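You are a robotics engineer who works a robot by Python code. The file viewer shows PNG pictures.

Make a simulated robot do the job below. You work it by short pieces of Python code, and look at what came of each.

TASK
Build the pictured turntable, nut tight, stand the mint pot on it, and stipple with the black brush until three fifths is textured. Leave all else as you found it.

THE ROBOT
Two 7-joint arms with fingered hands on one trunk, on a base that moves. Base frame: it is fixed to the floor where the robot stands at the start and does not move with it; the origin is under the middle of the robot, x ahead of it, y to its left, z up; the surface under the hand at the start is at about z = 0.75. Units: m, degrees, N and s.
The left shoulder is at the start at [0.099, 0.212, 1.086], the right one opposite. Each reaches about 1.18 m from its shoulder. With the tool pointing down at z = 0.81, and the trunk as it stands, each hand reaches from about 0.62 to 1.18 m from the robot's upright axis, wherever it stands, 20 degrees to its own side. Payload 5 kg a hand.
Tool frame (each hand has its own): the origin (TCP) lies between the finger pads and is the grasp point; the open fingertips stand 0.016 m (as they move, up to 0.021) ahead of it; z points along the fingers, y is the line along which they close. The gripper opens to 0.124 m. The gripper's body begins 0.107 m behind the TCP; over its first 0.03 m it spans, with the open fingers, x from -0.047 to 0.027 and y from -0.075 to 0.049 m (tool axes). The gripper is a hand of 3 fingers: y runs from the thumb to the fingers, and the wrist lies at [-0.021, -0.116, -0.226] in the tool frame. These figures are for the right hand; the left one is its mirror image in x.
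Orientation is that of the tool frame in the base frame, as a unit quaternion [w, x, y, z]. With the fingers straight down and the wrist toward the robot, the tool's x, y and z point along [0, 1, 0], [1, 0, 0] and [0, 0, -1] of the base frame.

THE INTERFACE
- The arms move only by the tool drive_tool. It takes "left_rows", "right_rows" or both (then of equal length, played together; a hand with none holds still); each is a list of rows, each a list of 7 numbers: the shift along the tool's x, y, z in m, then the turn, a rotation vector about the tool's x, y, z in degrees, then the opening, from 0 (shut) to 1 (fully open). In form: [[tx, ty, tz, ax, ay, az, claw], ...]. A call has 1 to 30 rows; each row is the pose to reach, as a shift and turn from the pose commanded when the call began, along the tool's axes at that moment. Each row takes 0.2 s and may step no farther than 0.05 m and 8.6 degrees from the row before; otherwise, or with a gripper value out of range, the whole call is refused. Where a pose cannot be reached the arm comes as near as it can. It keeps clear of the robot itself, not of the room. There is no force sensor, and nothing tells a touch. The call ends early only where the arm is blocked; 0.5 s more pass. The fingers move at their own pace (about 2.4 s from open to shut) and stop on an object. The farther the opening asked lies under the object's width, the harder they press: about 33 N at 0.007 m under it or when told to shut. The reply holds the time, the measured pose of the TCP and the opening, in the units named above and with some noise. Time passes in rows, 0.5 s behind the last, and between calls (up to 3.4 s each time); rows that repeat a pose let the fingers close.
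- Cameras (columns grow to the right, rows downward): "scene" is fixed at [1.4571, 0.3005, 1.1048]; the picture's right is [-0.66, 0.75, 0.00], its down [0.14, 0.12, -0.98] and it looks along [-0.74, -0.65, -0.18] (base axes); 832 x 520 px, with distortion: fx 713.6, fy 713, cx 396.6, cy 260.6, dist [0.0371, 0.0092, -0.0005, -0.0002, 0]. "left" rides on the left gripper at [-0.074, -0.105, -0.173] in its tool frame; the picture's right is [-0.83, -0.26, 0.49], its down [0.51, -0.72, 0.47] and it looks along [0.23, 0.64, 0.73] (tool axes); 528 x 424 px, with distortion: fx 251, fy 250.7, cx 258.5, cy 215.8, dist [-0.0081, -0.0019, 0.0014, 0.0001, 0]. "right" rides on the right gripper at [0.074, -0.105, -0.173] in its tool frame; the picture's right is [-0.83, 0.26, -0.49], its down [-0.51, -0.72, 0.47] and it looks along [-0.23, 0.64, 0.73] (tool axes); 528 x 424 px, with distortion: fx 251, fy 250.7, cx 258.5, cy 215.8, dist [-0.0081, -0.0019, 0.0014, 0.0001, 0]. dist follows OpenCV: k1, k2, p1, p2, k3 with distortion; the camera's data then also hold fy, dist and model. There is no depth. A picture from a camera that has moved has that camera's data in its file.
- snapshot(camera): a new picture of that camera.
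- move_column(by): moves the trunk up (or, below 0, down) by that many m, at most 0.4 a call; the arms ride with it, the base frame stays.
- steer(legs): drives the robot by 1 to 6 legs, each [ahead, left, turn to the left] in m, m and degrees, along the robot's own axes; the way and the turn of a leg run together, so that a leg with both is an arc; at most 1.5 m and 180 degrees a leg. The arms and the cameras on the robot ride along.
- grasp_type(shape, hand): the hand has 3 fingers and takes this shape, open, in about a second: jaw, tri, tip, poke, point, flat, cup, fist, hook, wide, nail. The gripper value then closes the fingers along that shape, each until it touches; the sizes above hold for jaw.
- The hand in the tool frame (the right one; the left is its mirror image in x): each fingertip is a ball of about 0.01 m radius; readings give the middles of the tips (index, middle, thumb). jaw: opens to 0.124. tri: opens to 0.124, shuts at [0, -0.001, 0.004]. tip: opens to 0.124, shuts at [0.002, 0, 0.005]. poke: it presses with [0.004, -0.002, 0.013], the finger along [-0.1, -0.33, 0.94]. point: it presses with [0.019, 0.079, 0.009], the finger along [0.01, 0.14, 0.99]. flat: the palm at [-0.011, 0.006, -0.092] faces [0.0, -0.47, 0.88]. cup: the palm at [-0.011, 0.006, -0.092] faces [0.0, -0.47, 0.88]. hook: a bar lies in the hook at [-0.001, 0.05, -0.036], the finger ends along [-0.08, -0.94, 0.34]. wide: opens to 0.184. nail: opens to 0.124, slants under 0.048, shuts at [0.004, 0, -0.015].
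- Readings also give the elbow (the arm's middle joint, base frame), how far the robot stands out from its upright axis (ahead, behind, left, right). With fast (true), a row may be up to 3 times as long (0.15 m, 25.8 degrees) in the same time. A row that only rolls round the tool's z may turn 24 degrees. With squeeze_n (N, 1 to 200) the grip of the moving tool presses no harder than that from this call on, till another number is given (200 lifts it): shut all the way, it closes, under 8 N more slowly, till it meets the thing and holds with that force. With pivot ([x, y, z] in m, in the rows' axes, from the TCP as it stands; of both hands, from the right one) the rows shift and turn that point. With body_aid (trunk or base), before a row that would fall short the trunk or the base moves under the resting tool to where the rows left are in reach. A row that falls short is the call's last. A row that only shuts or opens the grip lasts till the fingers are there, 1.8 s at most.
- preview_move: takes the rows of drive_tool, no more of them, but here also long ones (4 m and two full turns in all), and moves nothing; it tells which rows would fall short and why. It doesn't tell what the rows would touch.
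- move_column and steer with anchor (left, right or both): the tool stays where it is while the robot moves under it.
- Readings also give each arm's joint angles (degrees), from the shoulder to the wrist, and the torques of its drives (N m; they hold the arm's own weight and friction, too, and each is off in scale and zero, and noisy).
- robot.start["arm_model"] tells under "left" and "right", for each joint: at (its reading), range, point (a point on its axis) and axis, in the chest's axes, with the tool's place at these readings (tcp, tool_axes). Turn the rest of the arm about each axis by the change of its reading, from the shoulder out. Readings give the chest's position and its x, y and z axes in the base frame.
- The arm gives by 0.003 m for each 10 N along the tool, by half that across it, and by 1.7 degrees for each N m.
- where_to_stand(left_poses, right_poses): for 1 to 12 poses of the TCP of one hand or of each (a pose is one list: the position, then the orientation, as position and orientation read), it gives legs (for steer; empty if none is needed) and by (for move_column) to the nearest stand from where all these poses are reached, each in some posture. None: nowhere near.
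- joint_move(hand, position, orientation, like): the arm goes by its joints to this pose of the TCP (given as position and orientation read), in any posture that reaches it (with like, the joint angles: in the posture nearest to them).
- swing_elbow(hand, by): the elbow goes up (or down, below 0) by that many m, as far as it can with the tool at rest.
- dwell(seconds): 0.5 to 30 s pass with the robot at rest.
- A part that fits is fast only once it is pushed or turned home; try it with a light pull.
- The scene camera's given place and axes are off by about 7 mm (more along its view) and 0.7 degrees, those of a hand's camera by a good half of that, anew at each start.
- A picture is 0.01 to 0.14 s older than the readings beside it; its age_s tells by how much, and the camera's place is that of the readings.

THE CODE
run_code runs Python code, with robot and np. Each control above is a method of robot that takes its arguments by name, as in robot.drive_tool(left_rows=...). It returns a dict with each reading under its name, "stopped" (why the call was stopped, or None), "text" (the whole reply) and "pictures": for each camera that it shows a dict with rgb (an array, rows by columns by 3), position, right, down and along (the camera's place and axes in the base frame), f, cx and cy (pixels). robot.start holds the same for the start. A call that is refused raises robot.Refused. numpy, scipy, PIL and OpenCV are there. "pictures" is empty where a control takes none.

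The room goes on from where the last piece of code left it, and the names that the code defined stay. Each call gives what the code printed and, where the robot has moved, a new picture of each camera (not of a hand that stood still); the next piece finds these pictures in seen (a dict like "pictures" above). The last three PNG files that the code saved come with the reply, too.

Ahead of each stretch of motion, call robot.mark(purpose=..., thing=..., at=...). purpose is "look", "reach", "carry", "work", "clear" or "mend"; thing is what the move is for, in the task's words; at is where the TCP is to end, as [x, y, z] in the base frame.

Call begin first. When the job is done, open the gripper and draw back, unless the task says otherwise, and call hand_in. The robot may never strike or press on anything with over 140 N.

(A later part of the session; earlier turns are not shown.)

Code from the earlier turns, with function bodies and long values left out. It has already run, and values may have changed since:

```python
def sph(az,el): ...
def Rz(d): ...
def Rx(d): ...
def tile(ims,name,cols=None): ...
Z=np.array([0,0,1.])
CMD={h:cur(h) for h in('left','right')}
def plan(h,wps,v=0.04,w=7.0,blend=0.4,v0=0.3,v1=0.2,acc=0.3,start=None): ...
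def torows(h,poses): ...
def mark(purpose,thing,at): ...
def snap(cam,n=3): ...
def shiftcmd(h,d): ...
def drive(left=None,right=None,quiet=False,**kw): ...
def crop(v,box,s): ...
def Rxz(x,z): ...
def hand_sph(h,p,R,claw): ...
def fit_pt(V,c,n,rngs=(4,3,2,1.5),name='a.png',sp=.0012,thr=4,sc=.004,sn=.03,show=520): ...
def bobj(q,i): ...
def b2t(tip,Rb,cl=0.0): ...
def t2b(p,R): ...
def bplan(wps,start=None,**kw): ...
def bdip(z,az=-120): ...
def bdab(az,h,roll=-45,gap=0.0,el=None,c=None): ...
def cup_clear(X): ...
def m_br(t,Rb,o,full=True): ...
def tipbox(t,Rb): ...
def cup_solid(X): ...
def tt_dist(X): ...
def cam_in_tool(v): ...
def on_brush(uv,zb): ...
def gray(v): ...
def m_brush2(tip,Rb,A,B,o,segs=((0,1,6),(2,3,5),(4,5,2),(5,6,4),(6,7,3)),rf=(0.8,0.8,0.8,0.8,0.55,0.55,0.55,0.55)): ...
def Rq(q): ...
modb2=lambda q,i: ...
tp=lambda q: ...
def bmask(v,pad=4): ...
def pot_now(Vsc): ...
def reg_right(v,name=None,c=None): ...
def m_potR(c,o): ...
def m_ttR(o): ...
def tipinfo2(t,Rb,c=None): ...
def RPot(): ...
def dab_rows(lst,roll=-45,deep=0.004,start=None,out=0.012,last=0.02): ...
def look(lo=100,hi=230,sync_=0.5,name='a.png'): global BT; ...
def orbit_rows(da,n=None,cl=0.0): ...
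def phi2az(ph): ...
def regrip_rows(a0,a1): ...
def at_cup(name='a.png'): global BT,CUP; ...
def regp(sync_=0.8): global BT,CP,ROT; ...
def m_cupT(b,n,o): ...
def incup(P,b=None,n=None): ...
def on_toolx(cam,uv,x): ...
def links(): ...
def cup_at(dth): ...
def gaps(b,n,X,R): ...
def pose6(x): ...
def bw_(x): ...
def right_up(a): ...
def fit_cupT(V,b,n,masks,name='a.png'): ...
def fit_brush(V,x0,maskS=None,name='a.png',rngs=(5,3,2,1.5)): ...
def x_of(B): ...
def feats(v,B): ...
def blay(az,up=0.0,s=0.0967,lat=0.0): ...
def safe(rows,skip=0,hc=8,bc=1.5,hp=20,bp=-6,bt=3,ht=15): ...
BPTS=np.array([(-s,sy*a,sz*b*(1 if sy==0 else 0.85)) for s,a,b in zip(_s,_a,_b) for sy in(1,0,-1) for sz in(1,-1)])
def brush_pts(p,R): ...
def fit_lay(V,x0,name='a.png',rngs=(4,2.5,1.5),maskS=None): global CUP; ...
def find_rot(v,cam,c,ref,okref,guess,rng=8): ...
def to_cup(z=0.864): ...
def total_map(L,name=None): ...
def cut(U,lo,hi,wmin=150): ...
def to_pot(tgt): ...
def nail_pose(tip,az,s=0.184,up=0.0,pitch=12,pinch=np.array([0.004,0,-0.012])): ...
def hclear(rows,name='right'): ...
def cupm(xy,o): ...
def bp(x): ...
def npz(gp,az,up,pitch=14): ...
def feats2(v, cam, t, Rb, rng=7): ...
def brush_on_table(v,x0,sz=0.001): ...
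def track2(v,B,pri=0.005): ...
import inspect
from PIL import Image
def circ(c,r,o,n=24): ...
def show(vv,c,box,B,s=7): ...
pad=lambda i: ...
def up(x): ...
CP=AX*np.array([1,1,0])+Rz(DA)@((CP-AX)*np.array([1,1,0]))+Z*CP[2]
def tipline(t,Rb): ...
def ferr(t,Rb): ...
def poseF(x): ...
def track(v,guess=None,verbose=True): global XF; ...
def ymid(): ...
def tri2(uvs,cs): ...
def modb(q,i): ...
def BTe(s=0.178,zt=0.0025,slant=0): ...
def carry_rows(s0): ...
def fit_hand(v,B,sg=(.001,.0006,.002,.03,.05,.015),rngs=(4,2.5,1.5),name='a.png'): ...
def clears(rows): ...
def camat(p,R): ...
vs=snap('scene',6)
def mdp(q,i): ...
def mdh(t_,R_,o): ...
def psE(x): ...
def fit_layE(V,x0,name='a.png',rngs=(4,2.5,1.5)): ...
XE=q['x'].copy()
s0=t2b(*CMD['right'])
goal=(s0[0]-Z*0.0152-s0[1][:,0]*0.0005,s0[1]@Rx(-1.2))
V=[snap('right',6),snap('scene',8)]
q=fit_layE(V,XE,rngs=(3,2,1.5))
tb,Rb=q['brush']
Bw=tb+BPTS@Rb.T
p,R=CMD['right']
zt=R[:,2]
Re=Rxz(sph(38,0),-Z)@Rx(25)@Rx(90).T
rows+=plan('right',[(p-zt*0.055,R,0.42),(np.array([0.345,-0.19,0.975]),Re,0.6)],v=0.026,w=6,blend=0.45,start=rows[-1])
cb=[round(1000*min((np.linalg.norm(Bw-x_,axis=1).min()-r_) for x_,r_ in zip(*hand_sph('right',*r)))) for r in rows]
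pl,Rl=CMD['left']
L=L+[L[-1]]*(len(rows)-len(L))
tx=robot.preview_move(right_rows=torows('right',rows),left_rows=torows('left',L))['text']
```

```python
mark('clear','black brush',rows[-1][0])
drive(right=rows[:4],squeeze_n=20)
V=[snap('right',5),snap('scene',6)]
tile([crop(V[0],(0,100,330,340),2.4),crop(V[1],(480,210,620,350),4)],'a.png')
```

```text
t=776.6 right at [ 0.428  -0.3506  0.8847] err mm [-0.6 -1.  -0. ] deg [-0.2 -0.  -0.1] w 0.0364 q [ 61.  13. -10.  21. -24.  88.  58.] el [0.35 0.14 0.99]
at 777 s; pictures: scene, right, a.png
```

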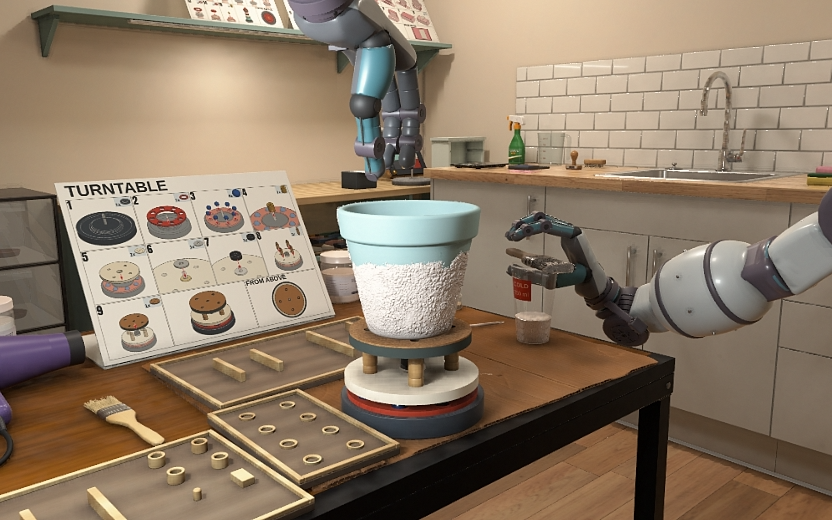

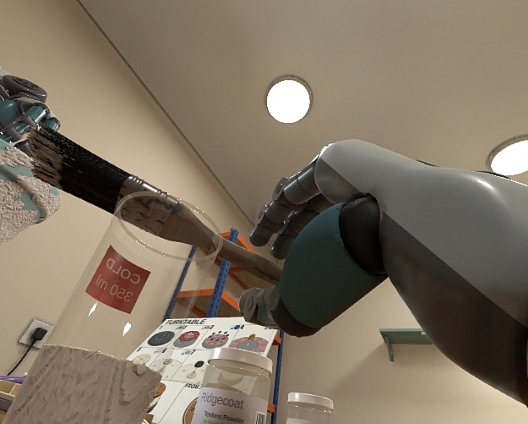

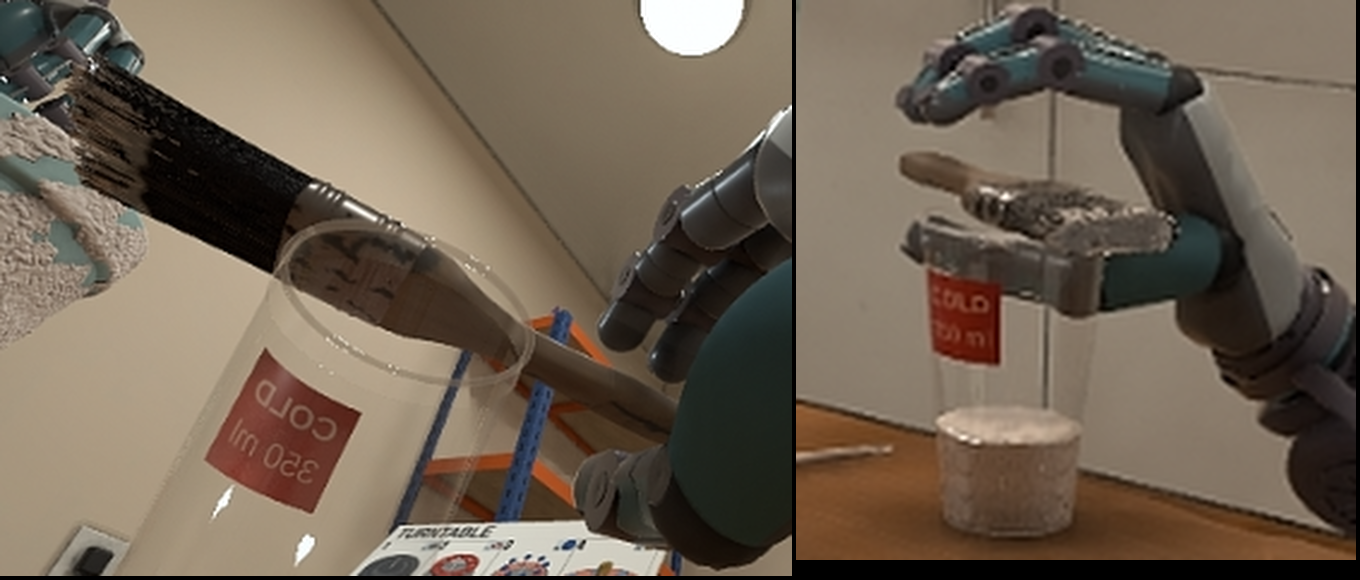

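```python
rr=rows[4:]; LL=L[:len(rr)]
assert np.allclose(LL[-1][0],L[-1][0])
assert 'every row' in robot.preview_move(right_rows=torows('right',rr),left_rows=torows('left',LL))['text']
drive(right=rr,left=LL)
V=[snap('right',6),snap('scene',10),snap('left',6)]
vs=V[1]; qq=fit_pt([vs],CP,Z,name=None,sc=.0015,sn=.004)
s0=robot.start['pictures']['scene']['rgb']
Image.fromarray(np.vstack([s0[120:],vs['rgb'][120:]])).resize((1248,1200),Image.LANCZOS).save('a.png')
```

```text
Traceback (most recent call last):
  File "code331", line 2, in <module>
    assert np.allclose(LL[-1][0],L[-1][0])
           ~~~~~~~~~~~^^^^^^^^^^^^^^^^^^^^
AssertionError
at 777 s; pictures: none, as the robot has not moved
```

```python
while len(L)>1 and np.allclose(L[-1][0],L[-2][0]): L=L[:-1]
rr=rows[4:]; n=max(len(rr),len(L)); print(len(rr),len(L))
rr=rr+[rr[-1]]*(n-len(rr)); LL=L+[L[-1]]*(n-len(L))
assert 'every row' in robot.preview_move(right_rows=torows('right',rr),left_rows=torows('left',LL))['text']
drive(right=rr,left=LL)
V=[snap('right',6),snap('scene',10),snap('left',6)]
vs=V[1]; qq=fit_pt([vs],CP,Z,name=None,sc=.0015,sn=.004)
s0=robot.start['pictures']['scene']['rgb']
Image.fromarray(np.vstack([s0[120:],vs['rgb'][120:]])).resize((1248,1200),Image.LANCZOS).save('a.png')
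```

```text
11 12
t=779.7 left at [ 0.9518 -0.04    1.119 ] err mm [ 1.8  0.  -1. ] deg [-0.1 -0.3 -0.4] w 0.0721 q [108.  90. -88. 131. -84.  46. 172.] el [1.36 0.38 1.32]
t=779.7 right at [ 0.3435 -0.1895  0.9732] err mm [-1.5  0.5 -1.8] deg [-0.1  0.3  0. ] w 0.0731 q [ 22.  42.  -7.  97. -32.  33.  78.] el [0.15 0.44 0.96]
fit: [('scene', 179, 192, 0.28)]
rim centre [ 0.8332 -0.242   1.0065] tilt deg [0.04 0.06] axis [ 0.8255 -0.2456] foot-seat mm [7.6 3.5 4.2]
at 780 s; pictures: scene, right, left, a.png
```

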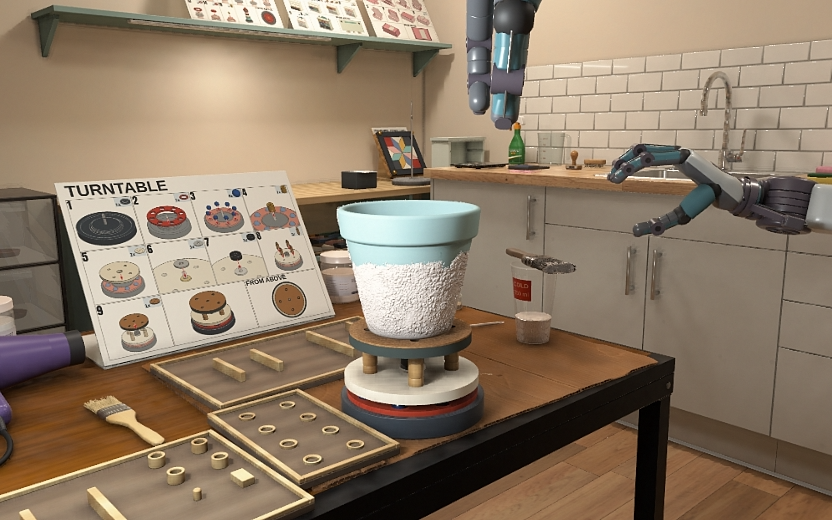

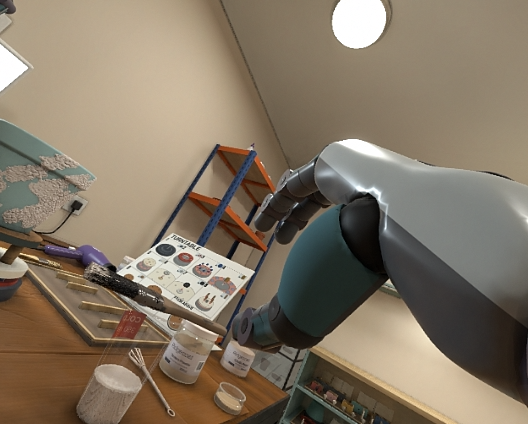

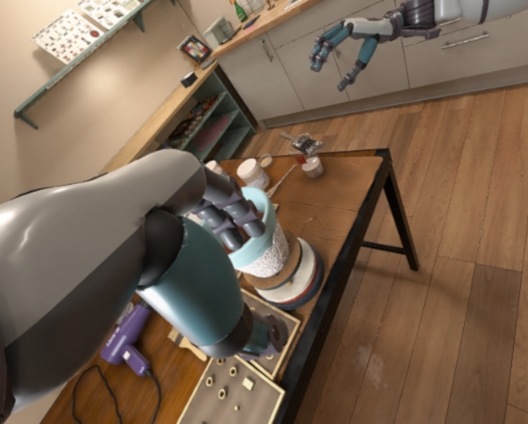

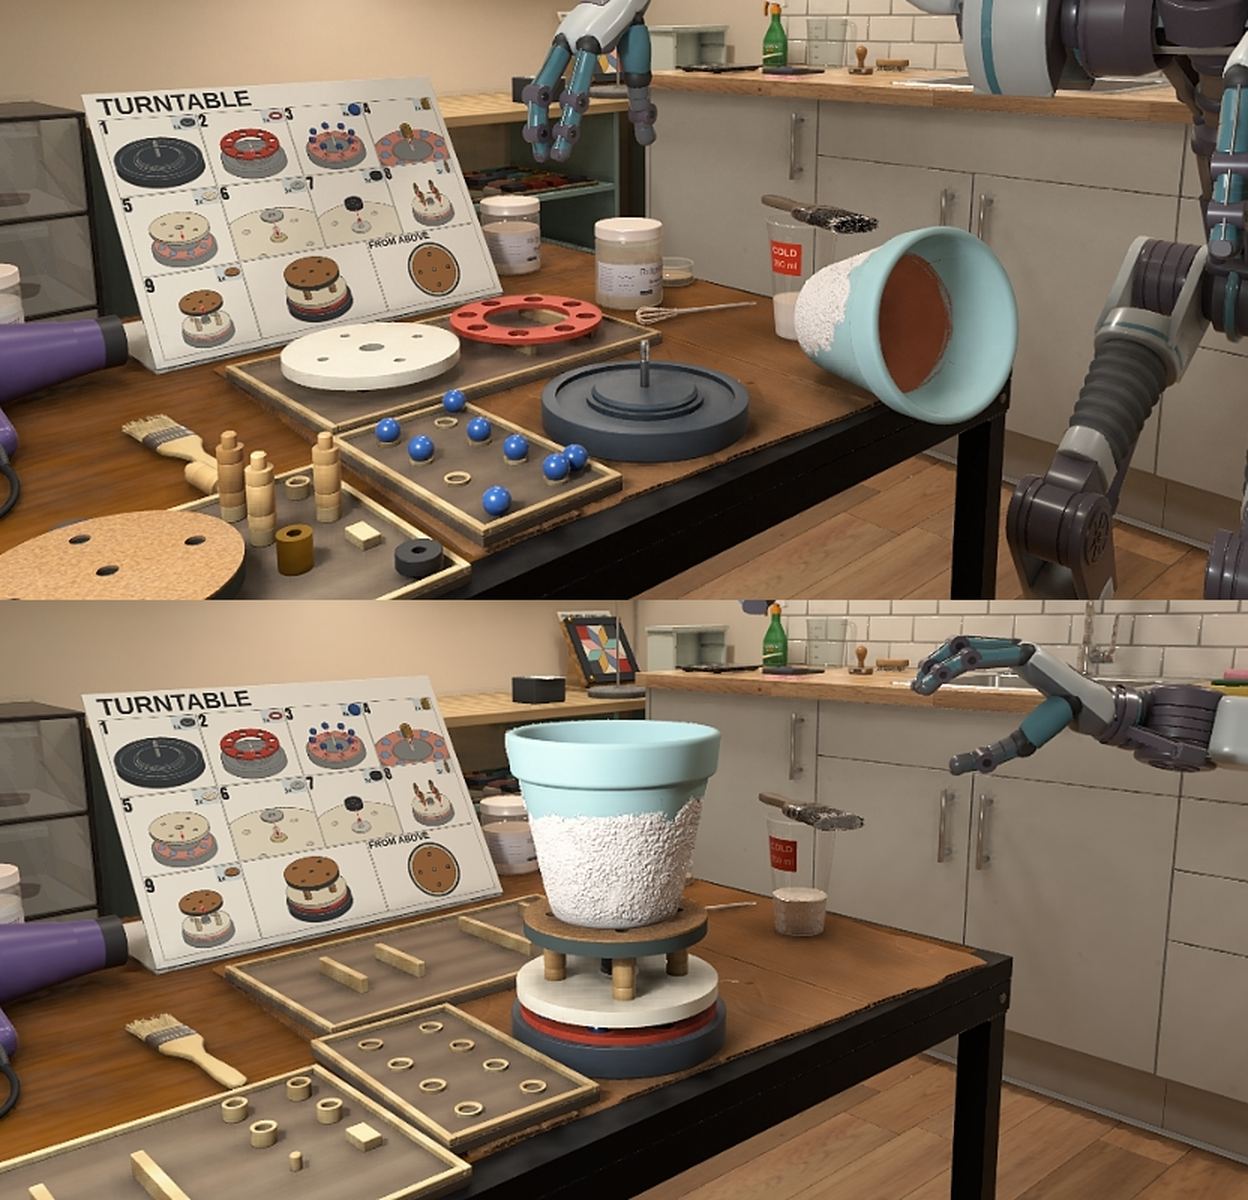

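Request:
hand_in()

```text
Handed in.
```

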